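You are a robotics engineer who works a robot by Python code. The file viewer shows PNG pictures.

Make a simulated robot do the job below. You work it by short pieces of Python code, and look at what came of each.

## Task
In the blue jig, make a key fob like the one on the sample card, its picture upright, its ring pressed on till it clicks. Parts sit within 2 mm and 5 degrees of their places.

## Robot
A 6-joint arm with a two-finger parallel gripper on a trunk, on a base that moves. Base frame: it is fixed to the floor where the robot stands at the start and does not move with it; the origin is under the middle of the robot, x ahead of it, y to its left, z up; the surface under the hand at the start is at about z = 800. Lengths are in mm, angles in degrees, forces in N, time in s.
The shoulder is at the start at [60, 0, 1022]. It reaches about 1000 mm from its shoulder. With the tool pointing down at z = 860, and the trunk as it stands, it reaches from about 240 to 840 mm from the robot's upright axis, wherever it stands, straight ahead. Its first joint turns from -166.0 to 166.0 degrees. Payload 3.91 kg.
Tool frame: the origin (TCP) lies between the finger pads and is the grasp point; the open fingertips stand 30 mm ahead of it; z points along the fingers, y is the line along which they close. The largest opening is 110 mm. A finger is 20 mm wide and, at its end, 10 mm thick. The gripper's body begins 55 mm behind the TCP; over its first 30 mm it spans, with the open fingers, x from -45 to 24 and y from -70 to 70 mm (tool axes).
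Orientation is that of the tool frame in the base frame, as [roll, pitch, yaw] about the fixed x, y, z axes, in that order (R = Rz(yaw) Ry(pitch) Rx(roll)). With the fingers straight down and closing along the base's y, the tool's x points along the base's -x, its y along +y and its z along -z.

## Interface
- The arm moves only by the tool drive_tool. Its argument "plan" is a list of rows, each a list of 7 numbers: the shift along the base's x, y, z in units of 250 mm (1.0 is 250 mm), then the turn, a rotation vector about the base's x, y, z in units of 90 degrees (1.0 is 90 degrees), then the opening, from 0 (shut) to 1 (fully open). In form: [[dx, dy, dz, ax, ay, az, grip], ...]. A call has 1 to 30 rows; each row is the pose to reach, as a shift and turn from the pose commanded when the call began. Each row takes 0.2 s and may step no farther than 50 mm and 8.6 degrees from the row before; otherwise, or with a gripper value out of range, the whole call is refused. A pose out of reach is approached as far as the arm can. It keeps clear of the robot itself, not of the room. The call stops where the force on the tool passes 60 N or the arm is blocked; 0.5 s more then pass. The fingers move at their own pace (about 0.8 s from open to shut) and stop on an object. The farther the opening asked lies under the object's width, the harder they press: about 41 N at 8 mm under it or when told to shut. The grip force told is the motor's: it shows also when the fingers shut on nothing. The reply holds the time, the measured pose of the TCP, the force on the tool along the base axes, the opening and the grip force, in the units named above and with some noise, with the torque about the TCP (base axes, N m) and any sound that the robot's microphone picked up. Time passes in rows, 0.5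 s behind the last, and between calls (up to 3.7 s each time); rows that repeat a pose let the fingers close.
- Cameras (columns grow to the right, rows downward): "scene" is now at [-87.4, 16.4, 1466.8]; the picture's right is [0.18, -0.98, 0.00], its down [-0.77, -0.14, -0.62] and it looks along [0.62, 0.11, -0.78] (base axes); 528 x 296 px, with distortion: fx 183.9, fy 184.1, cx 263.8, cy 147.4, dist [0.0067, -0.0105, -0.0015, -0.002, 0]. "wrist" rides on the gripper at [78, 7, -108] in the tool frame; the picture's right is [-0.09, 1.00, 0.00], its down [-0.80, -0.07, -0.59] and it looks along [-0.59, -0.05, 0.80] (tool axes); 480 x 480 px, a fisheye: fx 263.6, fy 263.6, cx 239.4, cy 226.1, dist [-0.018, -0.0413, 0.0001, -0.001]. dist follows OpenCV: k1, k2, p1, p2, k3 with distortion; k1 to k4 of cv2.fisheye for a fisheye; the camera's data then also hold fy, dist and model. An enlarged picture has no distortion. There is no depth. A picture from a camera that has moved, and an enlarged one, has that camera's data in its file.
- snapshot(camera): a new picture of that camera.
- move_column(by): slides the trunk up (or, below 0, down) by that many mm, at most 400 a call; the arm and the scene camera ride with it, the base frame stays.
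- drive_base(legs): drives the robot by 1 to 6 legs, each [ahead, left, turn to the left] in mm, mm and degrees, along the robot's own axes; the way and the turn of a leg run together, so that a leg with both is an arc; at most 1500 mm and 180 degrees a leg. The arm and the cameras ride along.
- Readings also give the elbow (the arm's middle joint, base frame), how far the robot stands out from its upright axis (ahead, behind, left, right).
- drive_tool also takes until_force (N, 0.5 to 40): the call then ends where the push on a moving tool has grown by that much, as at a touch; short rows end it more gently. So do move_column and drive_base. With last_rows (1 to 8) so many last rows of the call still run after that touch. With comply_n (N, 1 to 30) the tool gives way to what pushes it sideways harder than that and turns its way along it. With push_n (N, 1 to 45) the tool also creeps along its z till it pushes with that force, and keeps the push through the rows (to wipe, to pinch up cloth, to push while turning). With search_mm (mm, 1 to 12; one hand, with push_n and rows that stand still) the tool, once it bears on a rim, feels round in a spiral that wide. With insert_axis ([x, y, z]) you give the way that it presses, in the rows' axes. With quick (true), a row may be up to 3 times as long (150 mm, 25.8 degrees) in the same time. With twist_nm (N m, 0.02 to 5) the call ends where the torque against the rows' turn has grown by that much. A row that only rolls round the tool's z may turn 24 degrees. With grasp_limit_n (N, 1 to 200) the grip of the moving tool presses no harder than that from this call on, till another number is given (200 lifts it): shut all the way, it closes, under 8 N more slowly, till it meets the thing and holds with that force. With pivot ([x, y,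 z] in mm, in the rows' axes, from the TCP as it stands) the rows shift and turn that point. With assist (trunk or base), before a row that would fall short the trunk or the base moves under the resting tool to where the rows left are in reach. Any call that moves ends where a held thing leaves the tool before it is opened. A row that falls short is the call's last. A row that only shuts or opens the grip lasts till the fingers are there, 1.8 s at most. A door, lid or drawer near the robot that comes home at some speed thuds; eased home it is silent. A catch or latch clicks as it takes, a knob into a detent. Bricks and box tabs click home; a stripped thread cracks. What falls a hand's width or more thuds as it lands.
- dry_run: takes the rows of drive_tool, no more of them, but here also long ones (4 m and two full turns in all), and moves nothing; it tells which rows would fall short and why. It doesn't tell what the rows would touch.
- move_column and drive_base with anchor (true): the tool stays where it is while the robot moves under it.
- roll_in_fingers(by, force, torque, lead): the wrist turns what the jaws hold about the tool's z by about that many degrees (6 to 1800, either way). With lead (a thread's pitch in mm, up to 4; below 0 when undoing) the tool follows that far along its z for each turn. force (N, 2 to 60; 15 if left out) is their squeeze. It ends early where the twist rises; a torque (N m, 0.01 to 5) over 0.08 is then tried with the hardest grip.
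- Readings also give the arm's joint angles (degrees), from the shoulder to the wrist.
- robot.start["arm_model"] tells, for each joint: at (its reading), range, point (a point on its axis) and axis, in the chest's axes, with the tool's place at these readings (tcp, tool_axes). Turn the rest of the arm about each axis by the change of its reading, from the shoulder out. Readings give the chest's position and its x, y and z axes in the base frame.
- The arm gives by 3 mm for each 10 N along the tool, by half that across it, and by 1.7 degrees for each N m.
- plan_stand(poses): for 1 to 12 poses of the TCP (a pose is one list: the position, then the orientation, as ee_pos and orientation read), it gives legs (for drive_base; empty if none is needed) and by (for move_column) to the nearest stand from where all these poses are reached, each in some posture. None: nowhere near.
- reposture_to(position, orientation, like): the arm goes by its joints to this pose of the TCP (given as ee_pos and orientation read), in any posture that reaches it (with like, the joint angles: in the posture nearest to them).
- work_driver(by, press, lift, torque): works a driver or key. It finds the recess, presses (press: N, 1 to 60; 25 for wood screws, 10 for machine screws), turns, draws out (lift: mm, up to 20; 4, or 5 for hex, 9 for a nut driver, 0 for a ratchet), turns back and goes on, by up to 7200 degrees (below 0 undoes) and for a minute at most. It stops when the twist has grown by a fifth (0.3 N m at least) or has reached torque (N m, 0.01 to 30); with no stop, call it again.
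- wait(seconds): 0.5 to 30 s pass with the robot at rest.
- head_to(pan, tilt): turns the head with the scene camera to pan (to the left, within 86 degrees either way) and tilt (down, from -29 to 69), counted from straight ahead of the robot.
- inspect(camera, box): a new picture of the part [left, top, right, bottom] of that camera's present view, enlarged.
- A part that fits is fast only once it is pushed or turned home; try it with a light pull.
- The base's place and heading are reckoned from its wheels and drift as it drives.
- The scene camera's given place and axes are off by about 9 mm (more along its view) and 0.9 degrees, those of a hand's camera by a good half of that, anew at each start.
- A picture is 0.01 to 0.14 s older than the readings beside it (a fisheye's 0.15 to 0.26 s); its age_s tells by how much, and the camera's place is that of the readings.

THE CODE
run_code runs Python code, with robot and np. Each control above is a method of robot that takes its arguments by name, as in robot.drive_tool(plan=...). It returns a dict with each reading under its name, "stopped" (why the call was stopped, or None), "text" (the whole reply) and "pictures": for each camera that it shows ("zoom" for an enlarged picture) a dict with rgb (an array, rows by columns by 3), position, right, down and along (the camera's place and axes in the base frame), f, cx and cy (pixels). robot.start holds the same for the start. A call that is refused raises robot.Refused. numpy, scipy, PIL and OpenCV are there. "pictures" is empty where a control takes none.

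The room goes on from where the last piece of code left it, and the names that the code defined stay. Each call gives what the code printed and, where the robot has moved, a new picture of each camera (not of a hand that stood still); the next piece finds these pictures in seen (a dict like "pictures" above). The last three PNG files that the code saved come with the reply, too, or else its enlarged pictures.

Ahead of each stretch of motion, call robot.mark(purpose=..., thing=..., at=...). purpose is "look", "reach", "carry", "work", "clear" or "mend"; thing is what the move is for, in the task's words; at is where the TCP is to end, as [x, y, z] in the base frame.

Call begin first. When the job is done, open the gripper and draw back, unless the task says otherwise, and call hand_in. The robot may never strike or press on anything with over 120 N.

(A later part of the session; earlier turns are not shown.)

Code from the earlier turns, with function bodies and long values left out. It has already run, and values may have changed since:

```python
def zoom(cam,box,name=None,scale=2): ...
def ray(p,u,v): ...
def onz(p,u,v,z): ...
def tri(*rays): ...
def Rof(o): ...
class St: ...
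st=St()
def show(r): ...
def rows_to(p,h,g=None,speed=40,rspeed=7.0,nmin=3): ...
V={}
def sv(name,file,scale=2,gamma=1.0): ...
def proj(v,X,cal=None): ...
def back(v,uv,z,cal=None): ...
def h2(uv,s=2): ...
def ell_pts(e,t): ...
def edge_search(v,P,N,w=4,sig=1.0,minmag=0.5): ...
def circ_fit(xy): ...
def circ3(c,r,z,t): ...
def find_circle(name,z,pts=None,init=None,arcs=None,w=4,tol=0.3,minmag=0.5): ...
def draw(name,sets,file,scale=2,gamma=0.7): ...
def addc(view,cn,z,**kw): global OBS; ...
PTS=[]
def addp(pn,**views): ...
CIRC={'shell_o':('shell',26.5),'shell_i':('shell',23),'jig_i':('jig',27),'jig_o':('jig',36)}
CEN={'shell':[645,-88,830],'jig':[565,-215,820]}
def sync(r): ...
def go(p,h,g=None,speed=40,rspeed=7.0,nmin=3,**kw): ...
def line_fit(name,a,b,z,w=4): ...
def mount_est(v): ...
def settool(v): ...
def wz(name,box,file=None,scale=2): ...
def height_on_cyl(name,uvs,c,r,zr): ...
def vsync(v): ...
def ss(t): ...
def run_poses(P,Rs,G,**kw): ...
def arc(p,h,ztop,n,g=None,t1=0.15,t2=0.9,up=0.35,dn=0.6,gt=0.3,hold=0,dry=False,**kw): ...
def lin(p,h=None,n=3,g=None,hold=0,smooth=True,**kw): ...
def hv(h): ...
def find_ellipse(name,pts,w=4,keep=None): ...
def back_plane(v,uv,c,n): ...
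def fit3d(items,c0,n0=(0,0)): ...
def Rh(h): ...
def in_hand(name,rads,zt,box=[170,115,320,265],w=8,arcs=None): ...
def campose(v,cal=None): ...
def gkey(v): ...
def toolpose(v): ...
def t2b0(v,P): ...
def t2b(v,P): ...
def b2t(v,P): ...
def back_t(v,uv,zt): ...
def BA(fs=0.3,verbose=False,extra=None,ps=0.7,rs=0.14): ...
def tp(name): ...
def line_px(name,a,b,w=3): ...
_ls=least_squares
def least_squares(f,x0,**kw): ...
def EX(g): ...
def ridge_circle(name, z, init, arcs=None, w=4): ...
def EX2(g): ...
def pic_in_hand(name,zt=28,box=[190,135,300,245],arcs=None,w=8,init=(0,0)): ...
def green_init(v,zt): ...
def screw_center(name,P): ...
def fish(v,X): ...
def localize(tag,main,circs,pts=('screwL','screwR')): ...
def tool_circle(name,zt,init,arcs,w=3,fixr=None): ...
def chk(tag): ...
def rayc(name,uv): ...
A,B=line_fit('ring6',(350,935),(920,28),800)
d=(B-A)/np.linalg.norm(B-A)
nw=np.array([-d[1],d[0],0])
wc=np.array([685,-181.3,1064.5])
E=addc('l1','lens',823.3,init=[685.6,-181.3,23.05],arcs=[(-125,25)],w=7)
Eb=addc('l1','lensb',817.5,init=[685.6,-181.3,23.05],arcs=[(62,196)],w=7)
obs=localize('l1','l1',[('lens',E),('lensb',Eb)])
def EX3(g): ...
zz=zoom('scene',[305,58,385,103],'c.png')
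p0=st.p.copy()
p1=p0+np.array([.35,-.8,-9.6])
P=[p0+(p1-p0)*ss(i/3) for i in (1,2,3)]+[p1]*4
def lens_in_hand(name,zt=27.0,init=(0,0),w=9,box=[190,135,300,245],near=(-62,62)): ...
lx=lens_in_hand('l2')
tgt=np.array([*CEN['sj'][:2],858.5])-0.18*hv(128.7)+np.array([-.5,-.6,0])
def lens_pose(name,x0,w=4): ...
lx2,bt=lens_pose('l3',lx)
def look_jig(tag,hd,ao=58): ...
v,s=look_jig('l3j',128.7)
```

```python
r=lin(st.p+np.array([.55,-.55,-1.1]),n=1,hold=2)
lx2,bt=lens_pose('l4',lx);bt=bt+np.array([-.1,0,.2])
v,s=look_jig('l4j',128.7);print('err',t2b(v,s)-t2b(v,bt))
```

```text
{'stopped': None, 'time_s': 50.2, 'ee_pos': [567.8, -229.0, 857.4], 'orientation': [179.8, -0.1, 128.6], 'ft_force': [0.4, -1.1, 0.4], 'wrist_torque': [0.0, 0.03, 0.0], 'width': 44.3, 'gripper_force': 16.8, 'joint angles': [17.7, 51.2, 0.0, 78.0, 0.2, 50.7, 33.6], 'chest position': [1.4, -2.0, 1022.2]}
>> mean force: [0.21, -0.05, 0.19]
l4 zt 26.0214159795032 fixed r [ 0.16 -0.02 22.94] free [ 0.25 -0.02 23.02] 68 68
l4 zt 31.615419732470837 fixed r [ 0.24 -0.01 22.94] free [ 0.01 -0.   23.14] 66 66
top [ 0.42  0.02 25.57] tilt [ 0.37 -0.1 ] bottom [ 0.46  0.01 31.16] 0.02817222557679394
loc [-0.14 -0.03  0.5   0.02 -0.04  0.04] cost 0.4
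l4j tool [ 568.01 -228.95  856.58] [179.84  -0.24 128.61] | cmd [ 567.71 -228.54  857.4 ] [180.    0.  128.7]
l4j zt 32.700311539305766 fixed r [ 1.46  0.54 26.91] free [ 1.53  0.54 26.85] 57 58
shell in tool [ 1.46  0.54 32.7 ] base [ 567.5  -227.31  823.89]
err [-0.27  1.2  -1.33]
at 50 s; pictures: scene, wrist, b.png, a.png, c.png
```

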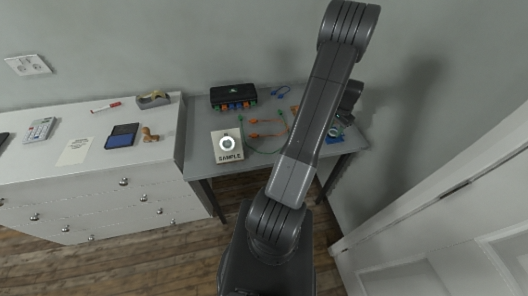

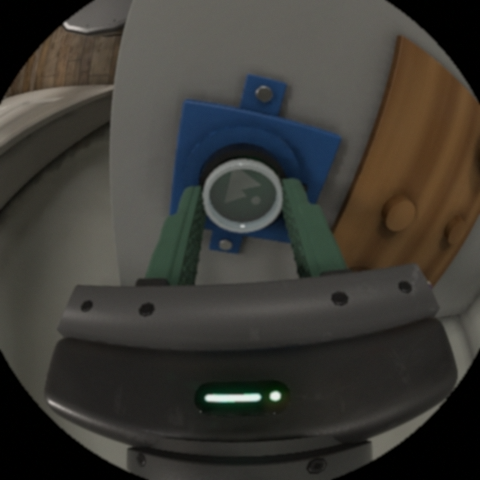

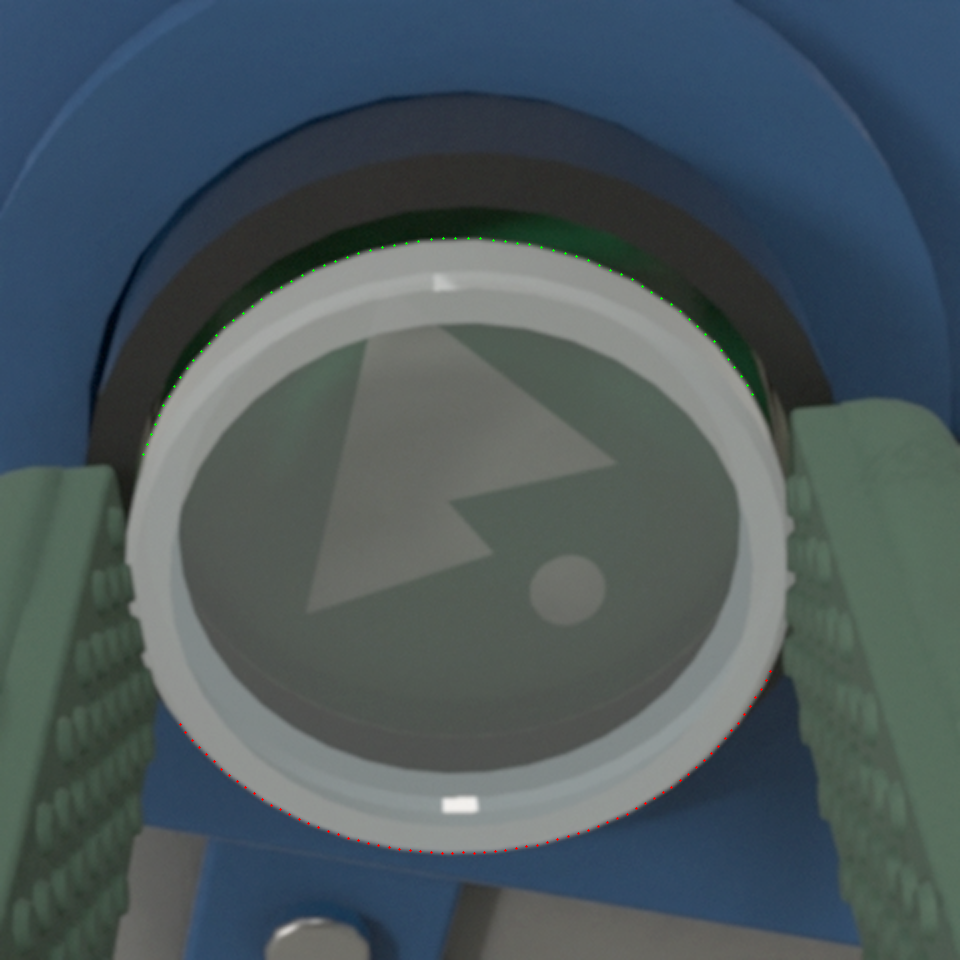

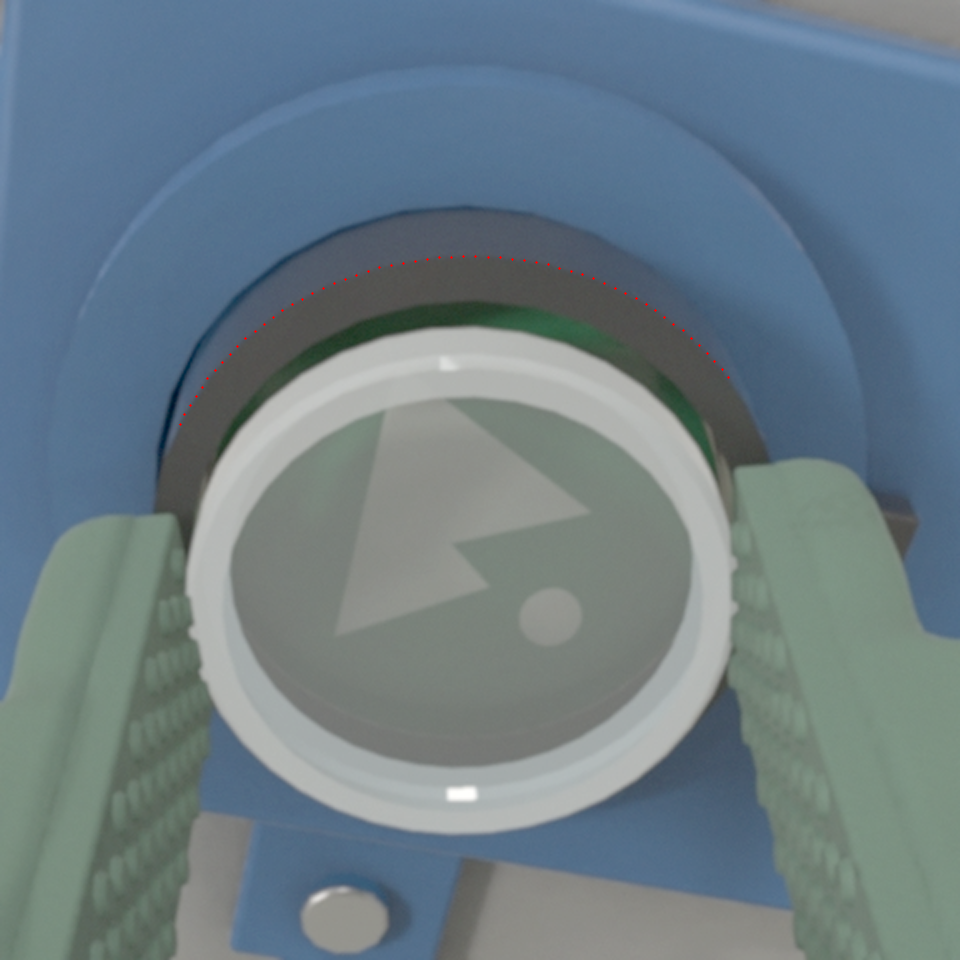

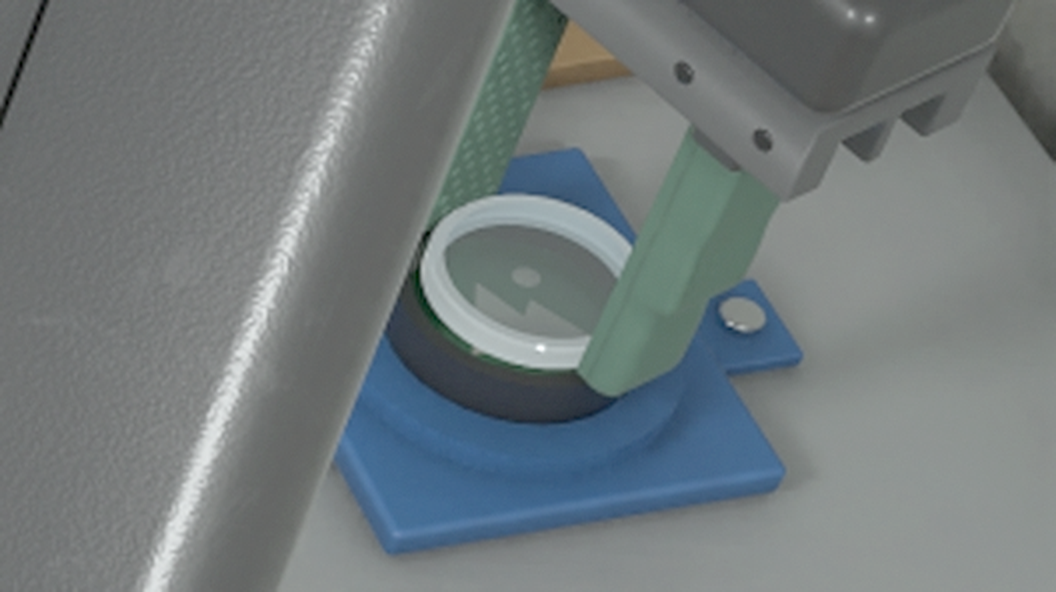

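```python
r=lin(st.p+np.array([-.3,.65,-.6]),n=2,hold=2)
lx2,bt=lens_pose('l5',lx);bt=bt+np.array([-.1,0,.2])
v,s=look_jig('l5j',128.7);print('err',t2b(v,s)-t2b(v,bt))
```

```text
{'stopped': None, 'time_s': 51.1, 'ee_pos': [567.5, -227.5, 857.6], 'orientation': [179.8, -0.1, 128.6], 'ft_force': [0.5, -0.4, 0.5], 'wrist_torque': [-0.06, -0.01, -0.03], 'width': 44.3, 'gripper_force': 17.4, 'joint angles': [17.5, 51.1, 0.0, 78.2, 0.2, 50.6, 33.7], 'chest position': [1.4, -2.0, 1022.2]}
>> mean force: [-0.4, 0.0, 0.1]
l5 zt 26.0214159795032 fixed r [ 0.16 -0.02 22.94] free [ 0.26 -0.02 23.02] 68 68
l5 zt 31.615419732470837 fixed r [ 0.24 -0.   22.94] free [ 0.03  0.   23.12] 66 66
top [ 0.41  0.02 25.59] tilt [ 0.36 -0.11] bottom [ 0.45  0.01 31.18] 0.025331682060899537
loc [-0.56 -0.94  1.12  0.15 -0.03 -0.04] cost 3.4
l5j tool [ 567.37 -227.57  856.89] [179.86  -0.28 128.6 ] | cmd [ 567.41 -227.89  856.8 ] [180.    0.  128.7]
l5j zt 33.00427072054163 fixed r [-0.02  0.17 26.91] free [-0.    0.17 26.89] 57 58
shell in tool [-0.02  0.17 33.  ] base [ 567.48 -227.31  823.89]
err [ 0.36 -0.18 -1.62]
at 51 s; pictures: scene, wrist, b.png, a.png, c.png
```

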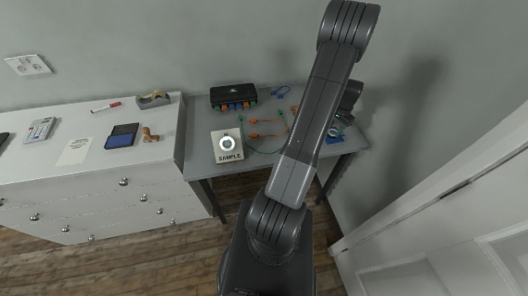

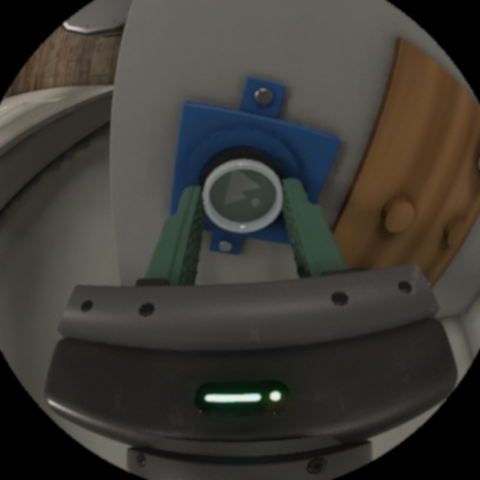

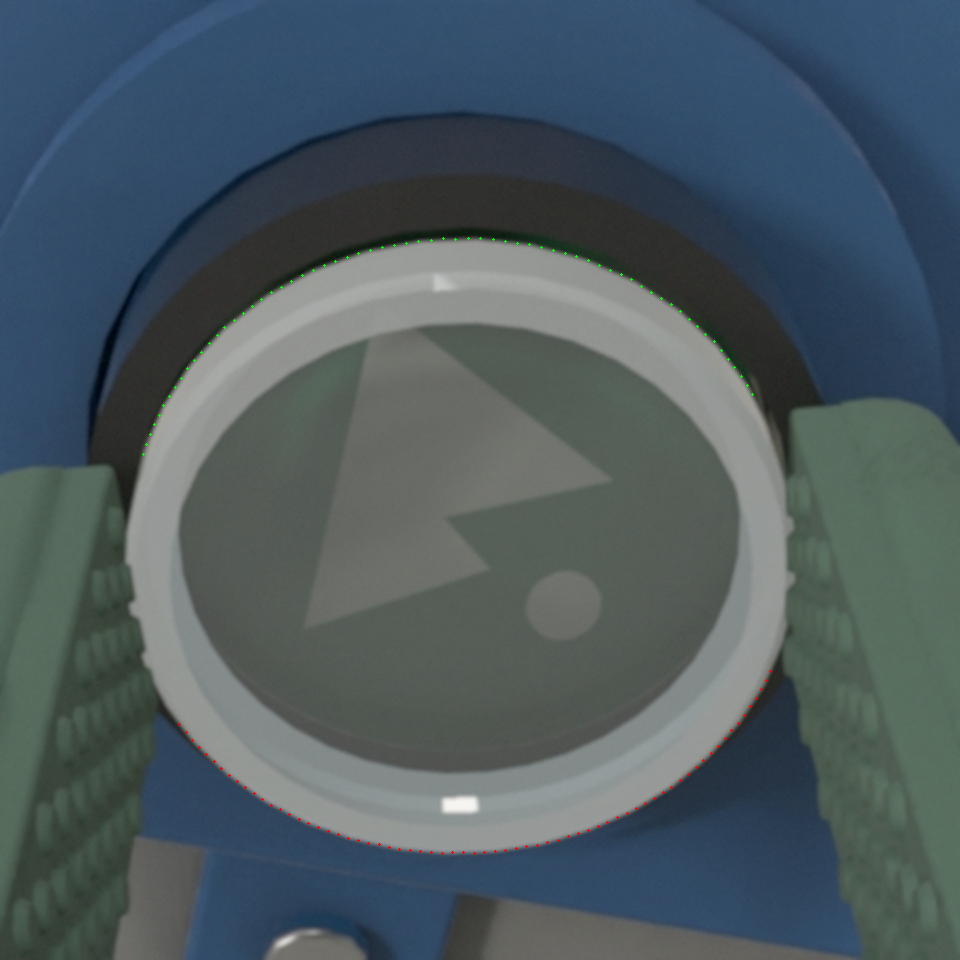

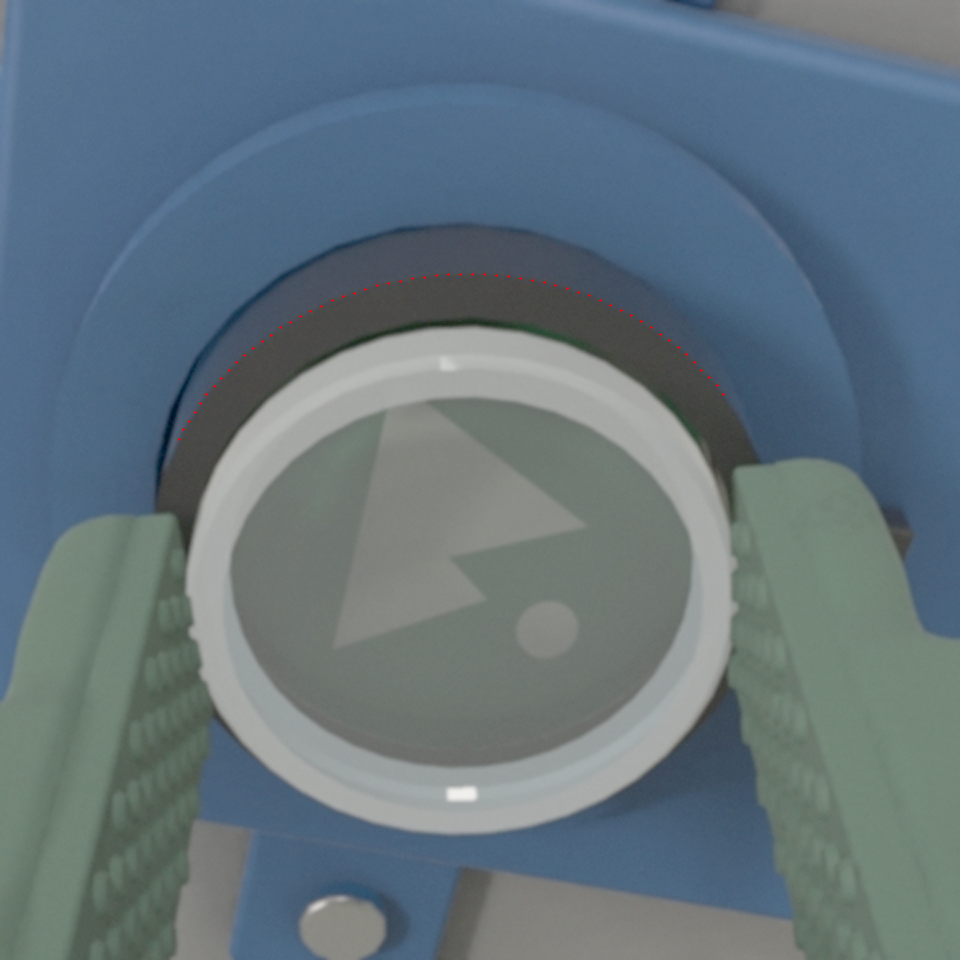

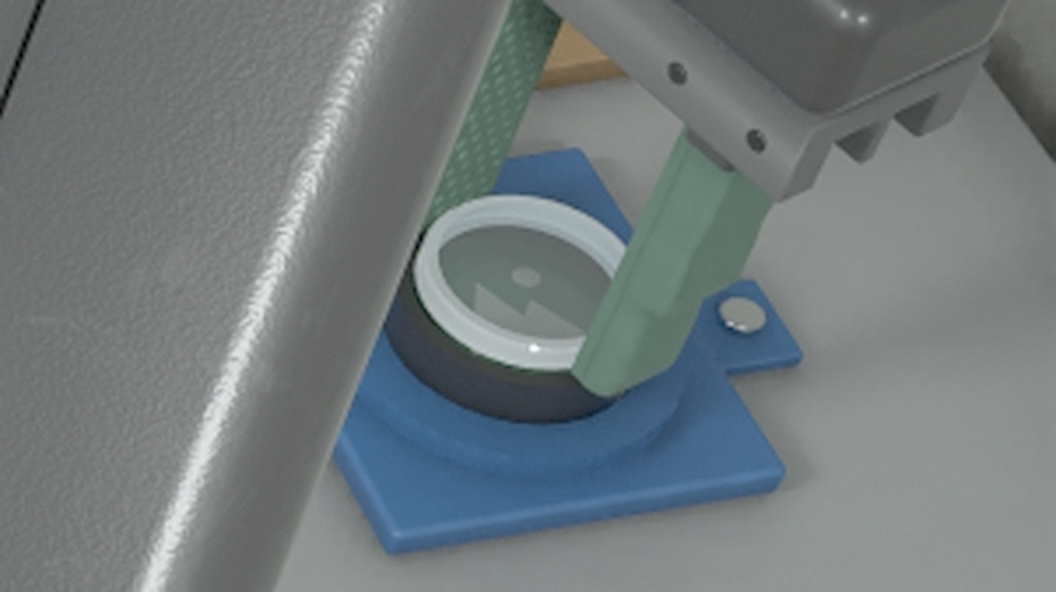

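```python
r=lin(st.p+np.array([0,0,-2.8]),n=2,hold=2)
lx2,bt=lens_pose('l6',lx,w=7);bt=bt+np.array([-.1,0,.2])
v,s=look_jig('l6j',128.7);print('err',t2b(v,s)-t2b(v,bt))
```

```text
{'stopped': None, 'time_s': 52.0, 'ee_pos': [567.6, -228.1, 855.4], 'orientation': [179.8, -0.1, 128.6], 'ft_force': [-1.0, 0.7, 2.4], 'wrist_torque': [-0.03, 0.03, 0.01], 'width': 44.3, 'gripper_force': 16.9, 'joint angles': [17.5, 51.5, 0.0, 78.1, 0.1, 50.5, 33.8], 'chest position': [1.2, -1.9, 1022.2]}
>> mean force: [0.16, 0.5, 2.8]
l6 zt 26.0214159795032 fixed r [ 0.14 -0.02 22.94] free [ 0.27 -0.03 23.05] 68 68
l6 zt 31.615419732470837 fixed r [ 0.21 -0.01 22.94] free [-0.06 -0.   23.17] 66 66
top [ 0.42  0.02 25.51] tilt [ 0.51 -0.13] bottom [ 0.47  0.   31.1 ] 0.027121788858008502
loc [-0.29 -0.14  0.19  0.03 -0.08  0.07] cost 0.5
l6j tool [ 567.98 -227.5   854.18] [179.97  -0.17 128.57] | cmd [ 567.41 -227.89  854.  ] [180.    0.  128.7]
l6j zt 30.2930365332729 fixed r [ 0.34 -0.32 26.91] free [ 0.49 -0.31 26.78] 57 58
shell in tool [ 0.34 -0.32 30.29] base [ 567.48 -227.35  823.89]
err [-0.23 -0.22  1.01]
at 52 s; pictures: scene, wrist, b.png, a.png, c.png
```

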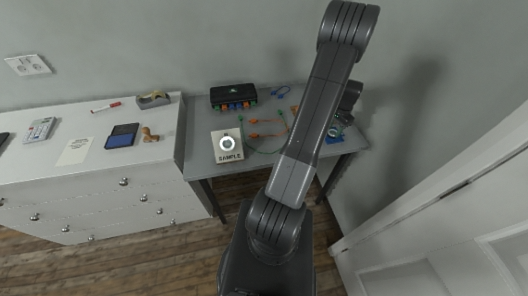

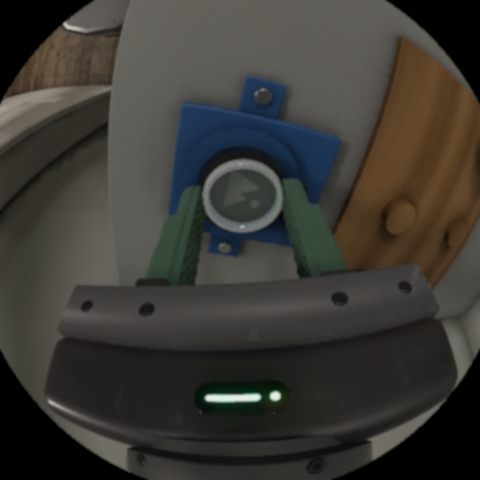

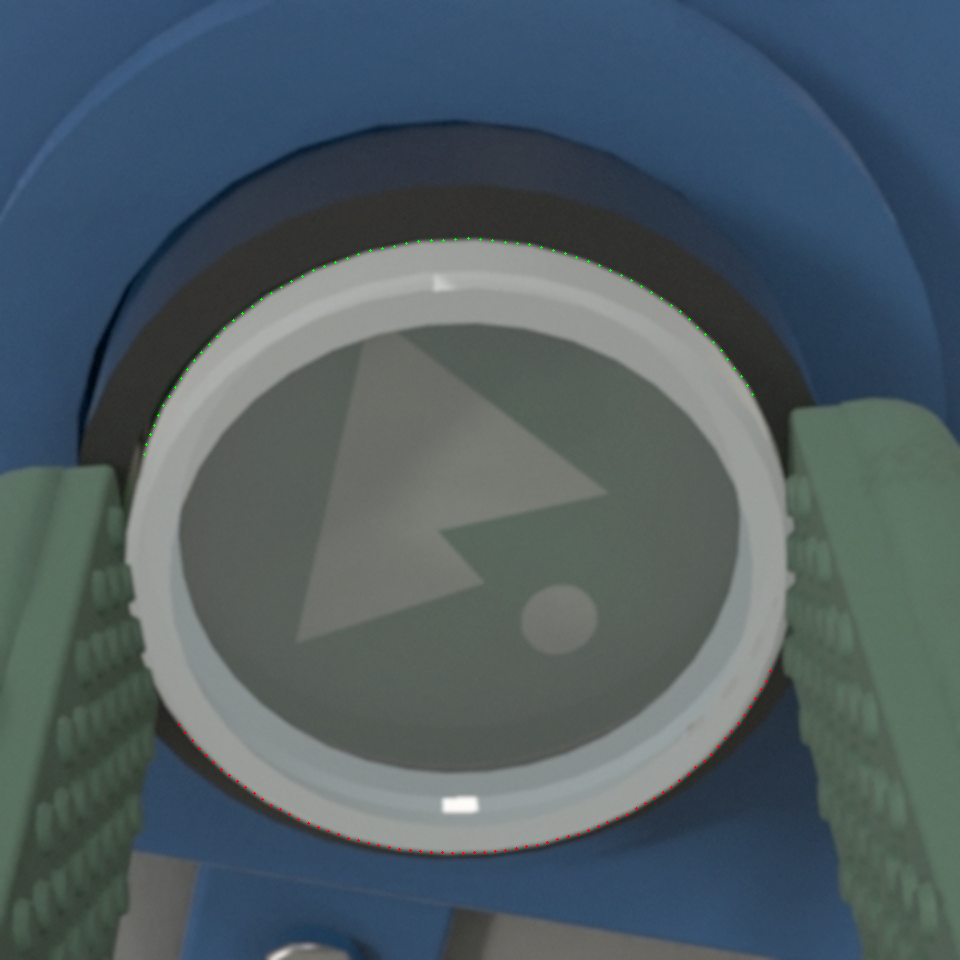

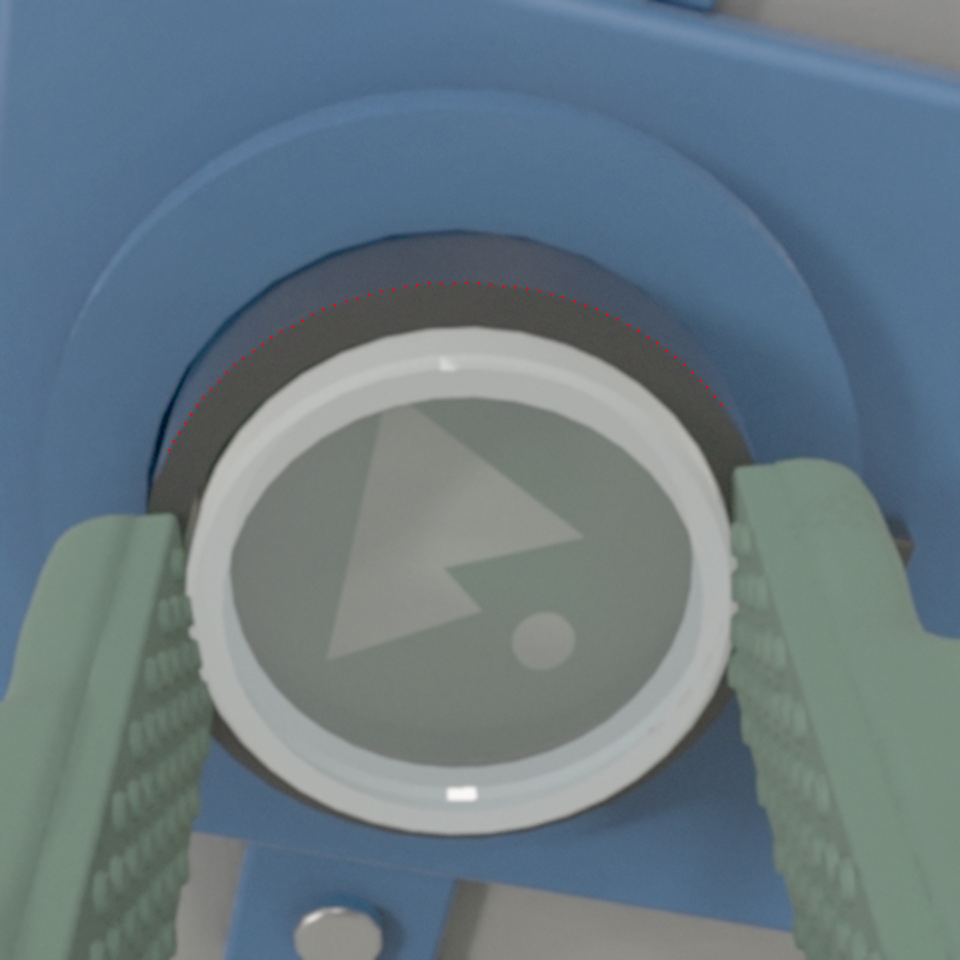

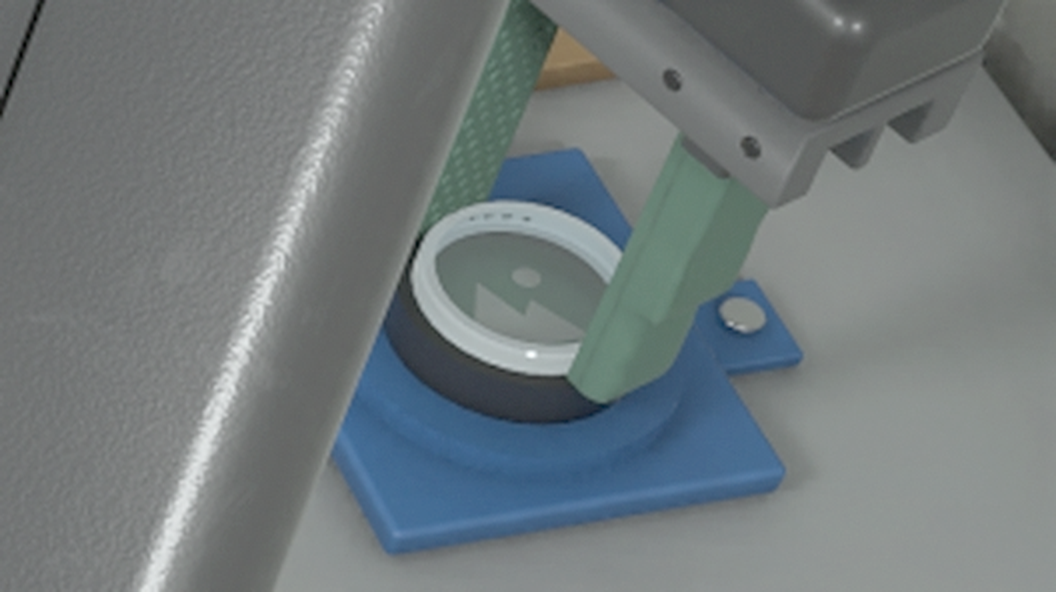

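```python
r=lin(st.p+np.array([0,0,.3]),n=1,g=52/110,hold=1)
v=wz('l7',[180,120,310,250]);localize('l7','l7',[]);tp('l7');sv('l7','a.png',gamma=.6)
zz=zoom('scene',[310,120,356,146]);V['s_l7']=dict(zz);V['s_l7']['scene']=True;sv('s_l7','c.png',gamma=.6)
```

```text
{'stopped': None, 'time_s': 53.0, 'ee_pos': [567.5, -228.0, 855.3], 'orientation': [179.9, -0.1, 128.6], 'ft_force': [0.1, 0.9, 2.2], 'wrist_torque': [0.01, -0.07, 0.04], 'width': 51.5, 'gripper_force': 0.0, 'joint angles': [17.5, 51.4, 0.0, 78.1, 0.1, 50.5, 33.8], 'chest position': [1.3, -2.0, 1022.2]}
loc [-0.33 -0.12  0.22  0.03 -0.09  0.07] cost 0.6
l7 tool [ 567.89 -227.37  854.15] [-179.99   -0.18  128.56] | cmd [ 567.41 -227.89  854.3 ] [180.    0.  128.7]
at 53 s; pictures: scene, wrist, a.png, c.png
```

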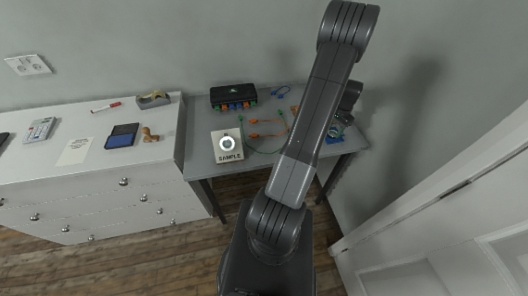

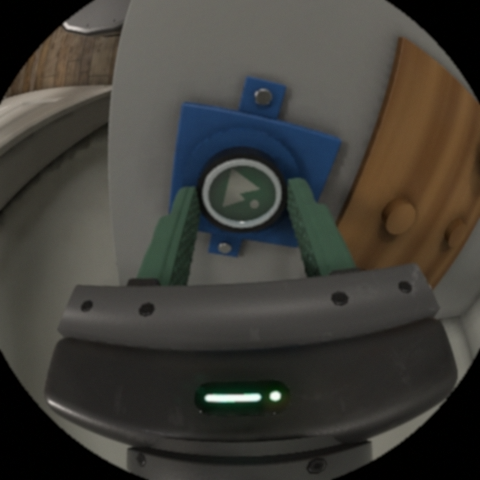

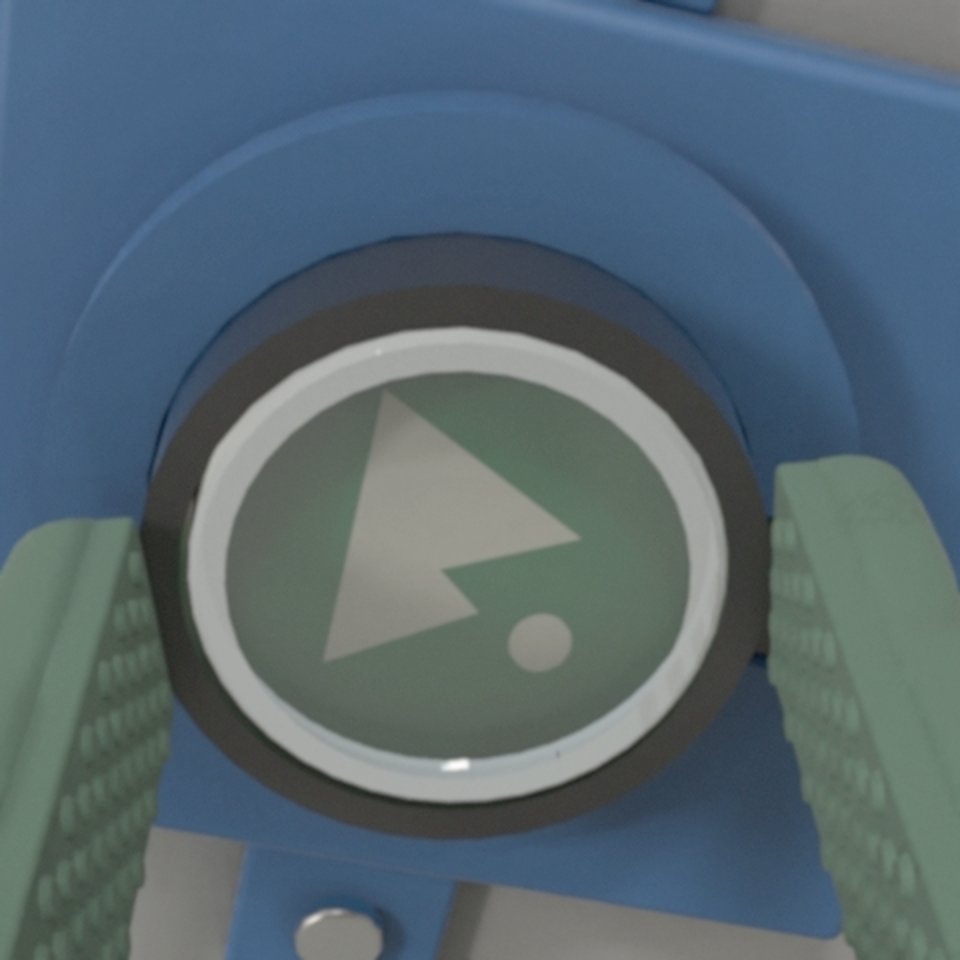

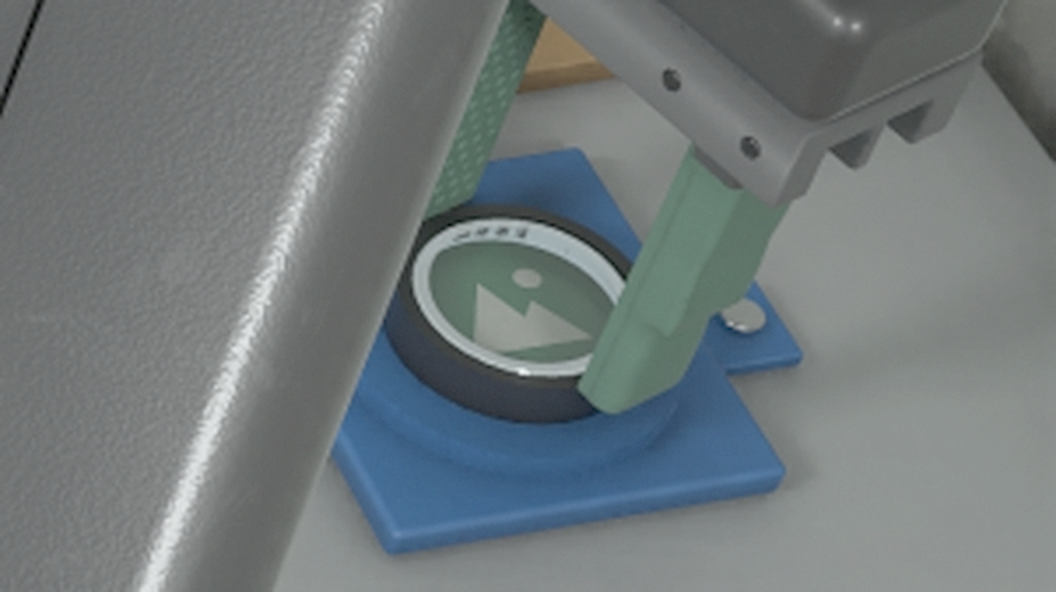

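```python
po,E1=find_circle('l7',823.9,init=[567.2,-227.6,26.91],w=4);CEN['sj'][:2]=po[:2]
line_fit('l7',(327,643),(380,408),817)
robot.mark(purpose='reach',thing='metal ring',at=[715.2,-263.6,839.5])
tg=np.array([714.8,-264.0,858])+16*hv(111)
r=arc(tg,111,872,13,g=74/110,t1=.1,t2=.92,up=.3,dn=.62,gt=.25,hold=1)
z=wz('r1',[175,130,315,270]);sv('r1','a.png',gamma=.8);tp('r1')
zz=zoom('scene',[290,55,410,140],'c.png');V['s_r1']=dict(zz);V['s_r1']['scene']=True
```

```text
l7 z 823.9 circle [ 567.11 -227.5    26.86] n 109 / 120 rms 0.071
l7 line [ 562.74 -241.7   817.  ] [ 554.37 -219.58  817.  ] heading 110.72 n 40
{'stopped': None, 'time_s': 56.1, 'ee_pos': [708.3, -251.1, 857.6], 'orientation': [179.9, -0.2, 111.0], 'ft_force': [-0.3, 0.0, -0.2], 'wrist_torque': [0.0, 0.03, 0.0], 'width': 73.3, 'gripper_force': 0.1, 'joint angles': [15.8, 66.1, 0.0, 45.1, 0.3, 68.7, 53.1], 'chest position': [1.9, -2.2, 1022.2]}
r1 tool [ 709.52 -249.9   856.82] [179.81  -0.38 110.99] | cmd [ 709.07 -249.06  858.  ] [180.   0. 111.]
at 56 s; pictures: scene, wrist, a.png, c.png
```

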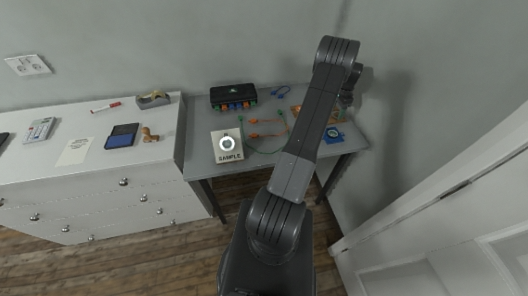

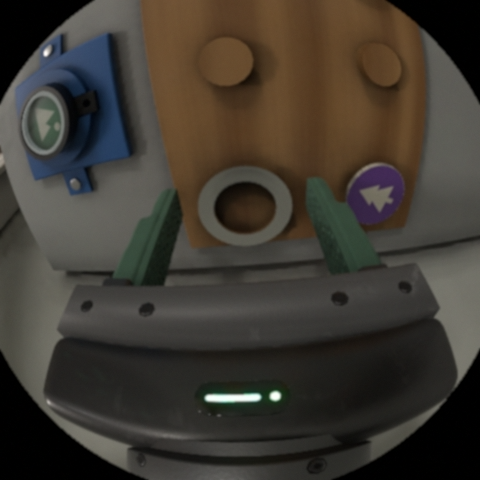

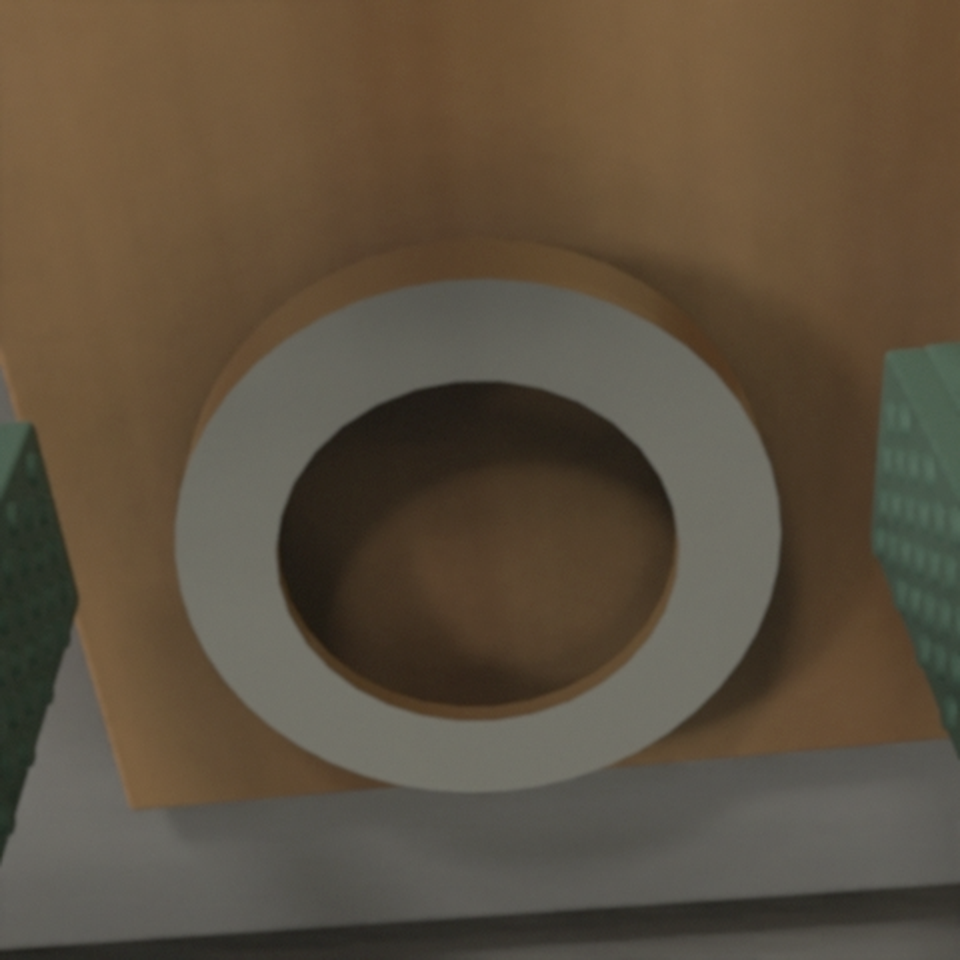

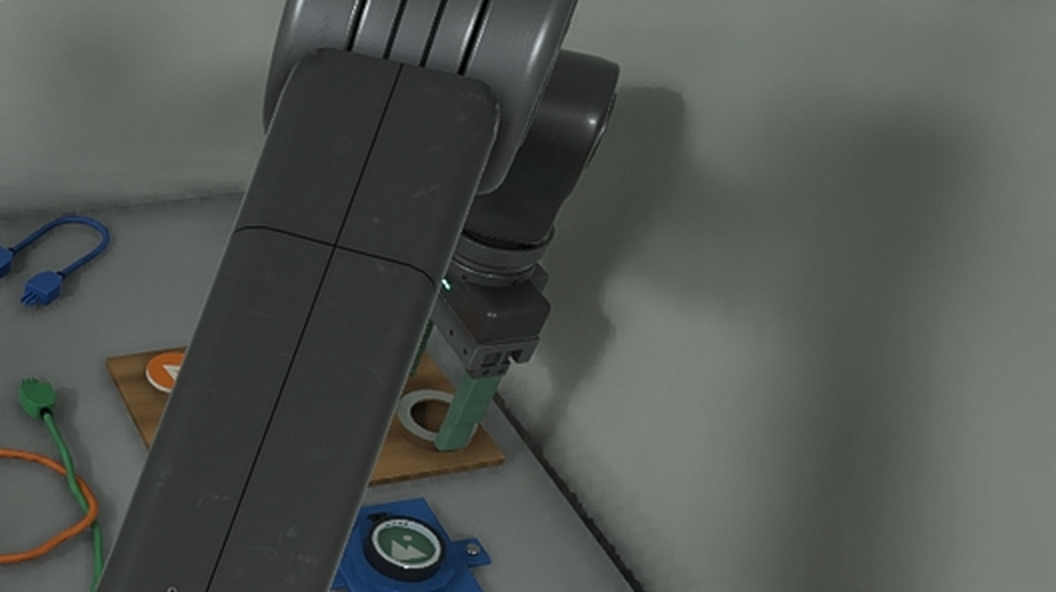

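```python
v=V['r1'];sj_now=CEN['sj'].copy()
E1=addc('r1','ring_o',816.3,pts=[(175,540),(480,279),(781,535),(480,793)]);E2=addc('r1','ring_i',816.3,pts=[(277,550),(480,381),(680,548),(480,720)],w=3)
obs=localize('r1','r1',[('ring_o',E1),('ring_i',E2)],pts=('screwR',))
for o in obs: PTS.append(o)
BA(extra=EX3,fs=.2);CEN['sj']=sj_now
p,R=tp('r1');print('ring in tool',b2t(v,CEN['ring']),'delta',CEN['ring']-p)
print('bottom',height_on_cyl('r1',[(480,238),(640,281)],CEN['ring'],CIRC['ring_o'][1],(795,817)),'flange',height_on_cyl('r1',[(480,705)],CEN['ring'],CIRC['ring_i'][1],(805,817)))
A,B=line_fit('r1',(50,946),(900,887),800);d=(B-A)/np.linalg.norm(B-A);print((CEN['ring']-A)@np.array([-d[1],d[0],0]))
```

```text
r1 z 816.3 circle [ 715.44 -263.89   30.57] n 120 / 120 rms 0.051
r1 z 816.3 circle [ 715.44 -263.91   20.28] n 120 / 120 rms 0.045
loc [-0.31 -0.43 -0.19 -0.06  0.04  0.05] cost 3.6
w [-2.94 -2.9   5.18  0.06  0.19  0.13] [0.23 0.22 0.22 0.08 0.08 0.07]
screwL [ 546.53 -174.47  805.4 ] [0.33 0.3  0.47]
screwR [ 587.59 -280.92  805.38] [0.33 0.43 0.47]
jig [ 566.96 -227.6   813.06] [0.31 0.34 0.45]
lens [ 685.94 -181.46  822.91] [0.28 0.32 0.46]
lensb [ 685.94 -181.45  817.32] [0.28 0.32 0.45]
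pic [ 762.71 -143.68  820.87] [0.4  0.37 0.51]
ring [ 715.35 -263.74  816.16] [0.4  0.45 0.51]
shell [645.88 -96.29 823.91] [0.27 0.28 0.47]
sj [ 567.87 -227.2   823.87] [0.31 0.34 0.44]
jig_i r 27.36; jig_o r 36.96; lens r 22.95; lensb r 22.95; pic r 22.86; ring_i r 20.29; ring_o r 30.61; shell_i r 23.30; shell_o r 26.92; sj_i r 23.28; sj_o r 26.92; 
{'prior': 2.7, 'pose': 5.6, 'fing': 3.3, 'pts': 5.1, 'extra': 0.8}
r1 tool [ 709.4  -249.68  856.75] [179.8   -0.36 110.96] | cmd [ 709.07 -249.06  858.  ] [180.   0. 111.]
ring in tool [-15.51   0.37  40.5 ] delta [  5.94 -14.06 -40.59]
bottom [806.65 806.85] flange [813.5]
r1 line [ 680.98 -347.38  800.  ] [ 786.56 -306.77  800.  ] heading 21.04 n 40
65.72426374604674
at 56 s; pictures: 193_zoom.png
```

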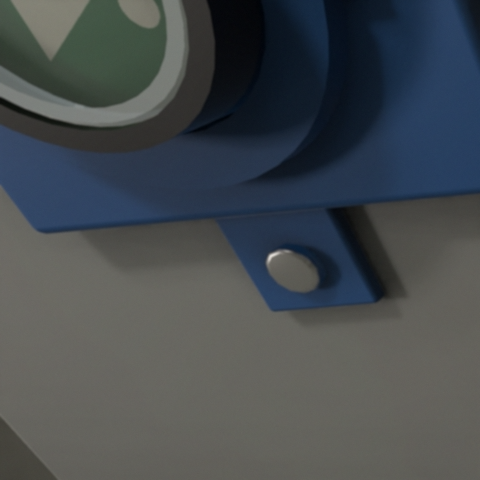

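```python
r=lin([714.9,-263.9,839.2],n=5,until_force=6)
if not r['stopped']:
    r=lin(st.p,n=1,g=0)
    it=in_hand('r2',[30.61,20.29],22.6,box=[170,120,320,270],w=6);draw('r2',[i[1] for i in it],'a.png')
```

```text
{'stopped': None, 'time_s': 57.6, 'ee_pos': [715.5, -263.5, 837.6], 'orientation': [179.9, -0.2, 111.0], 'ft_force': [0.1, 0.2, 0.0], 'wrist_torque': [-0.03, -0.02, 0.02], 'width': 73.3, 'gripper_force': 0.0, 'joint angles': [16.7, 69.1, 0.0, 42.0, 0.3, 68.8, 52.2], 'chest position': [2.7, -0.8, 1021.0]}
{'stopped': None, 'time_s': 58.9, 'ee_pos': [715.1, -264.0, 837.7], 'orientation': [179.9, -0.3, 111.1], 'ft_force': [-1.1, 0.7, -0.5], 'wrist_torque': [0.02, -0.02, -0.01], 'width': 59.9, 'gripper_force': 41.9, 'joint angles': [16.8, 69.2, 0.0, 41.9, 0.4, 69.1, 52.0], 'chest position': [2.7, -0.7, 1021.0]}
>> mean force: [-0.03, 0.09, 0.15]
c [ 714.34 -265.53  817.37] n [0.004, -0.0001, 1.0] tilt 0.23 toward -1.1 rms 0.066
in tool [-0.07  0.03 21.38] tilt [0.36 0.19] [109, 120]
at 59 s; pictures: scene, wrist, a.png
```

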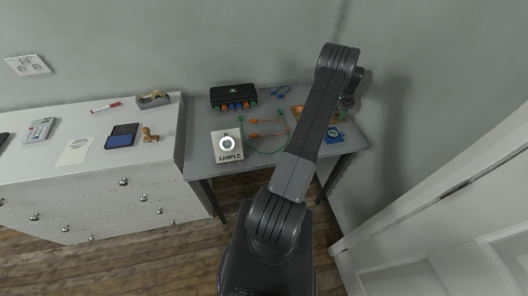

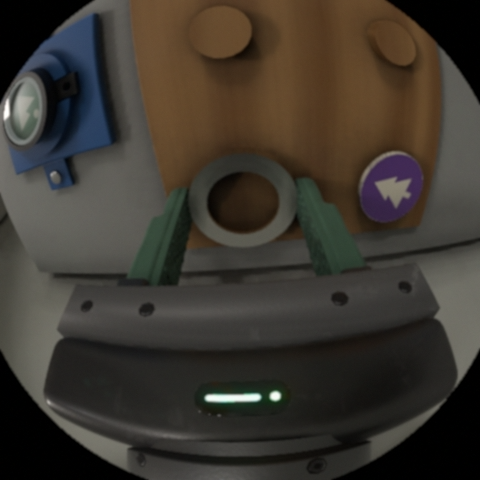

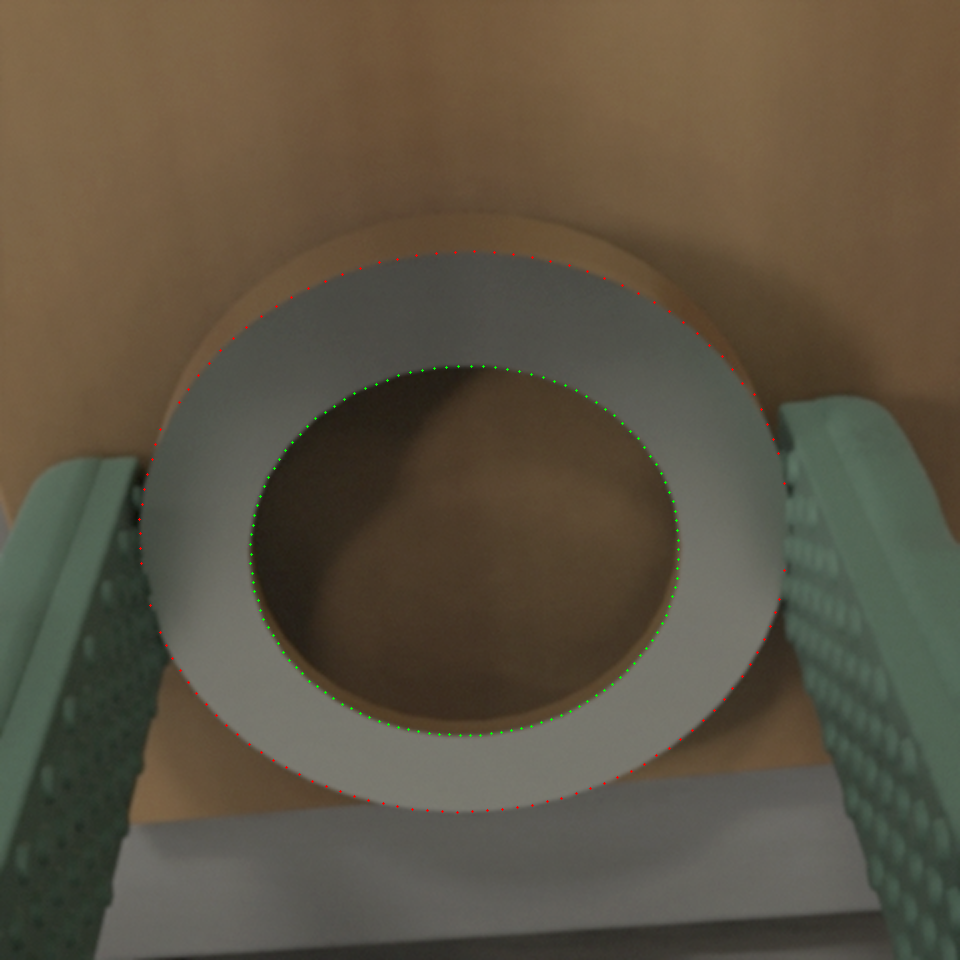

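```python
robot.mark(purpose='carry',thing='ring onto the shell',at=[567.1,-227.5,850])
tgt=np.array([*CEN['sj'][:2],858.3])+np.array([-.3,-.45,0])
r=arc(tgt,111,868,15,t1=.1,t2=.87,up=.35,dn=.66,hold=2)
def ring_look(tag):
    v=wz(tag,[165,105,325,265]);localize(tag,tag,[]);tp(tag)
    pa,E1=tool_circle(tag,RZ,[0,0,30.61],[(-70,70),(110,250)],w=5);pb,E2=tool_circle(tag,RZ,[0,0,20.29],[(-180,180)],w=4)
    cc,nn=fit3d([(tag,E1,30.61),(tag,E2,20.29)],t2b(v,[0,0,RZ]))
    print('ring in tool',b2t(v,cc),'tilt',np.degrees(toolpose(v)[1].inv().apply(nn)[:2]),'err',CEN['sj']-(cc-10*nn))
    draw(tag,[E1,E2],'a.png',gamma=.6)
    zz=zoom('scene',[310,120,356,146]);V['s_'+tag]=dict(zz);V['s_'+tag]['scene']=True;sv('s_'+tag,'c.png',gamma=.6)
    return cc,nn
RZ=21.4
cc,nn=ring_look('r3')
```

```text
{'stopped': None, 'time_s': 62.6, 'ee_pos': [565.5, -229.4, 858.0], 'orientation': [-180.0, -0.3, 111.1], 'ft_force': [0.1, -0.3, -0.7], 'wrist_torque': [0.02, 0.01, -0.02], 'width': 59.9, 'gripper_force': 40.6, 'joint angles': [17.6, 51.1, 0.0, 78.0, 0.4, 51.1, 51.1], 'chest position': [0.8, -2.1, 1021.0]}
>> mean force: [0.03, 0.14, -0.1]
skip screwR 87.59494861043152
loc [ 0.81 -0.8  -0.43  0.1   0.08  0.04] cost 2.0
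r3 tool [ 567.15 -227.13  858.12] [179.83  -0.51 110.94] | cmd [ 566.81 -227.95  858.3 ] [180.   0. 111.]
r3 zt 21.4 fixed r [-0.07 -0.04 30.61] free [-0.07 -0.03 30.62] 138 140
r3 zt 21.4 fixed r [ 0.03 -0.06 20.29] free [ 0.05 -0.05 20.38] 171 180
c [ 567.12 -226.97  836.63] n [0.0006, -0.0019, 1.0] tilt 0.11 toward -72.3 rms 0.098
ring in tool [-0.04 -0.03 21.5 ] tilt [0.4  0.16] err [-0.   -0.55 -2.74]
at 63 s; pictures: scene, wrist, a.png, c.png
```

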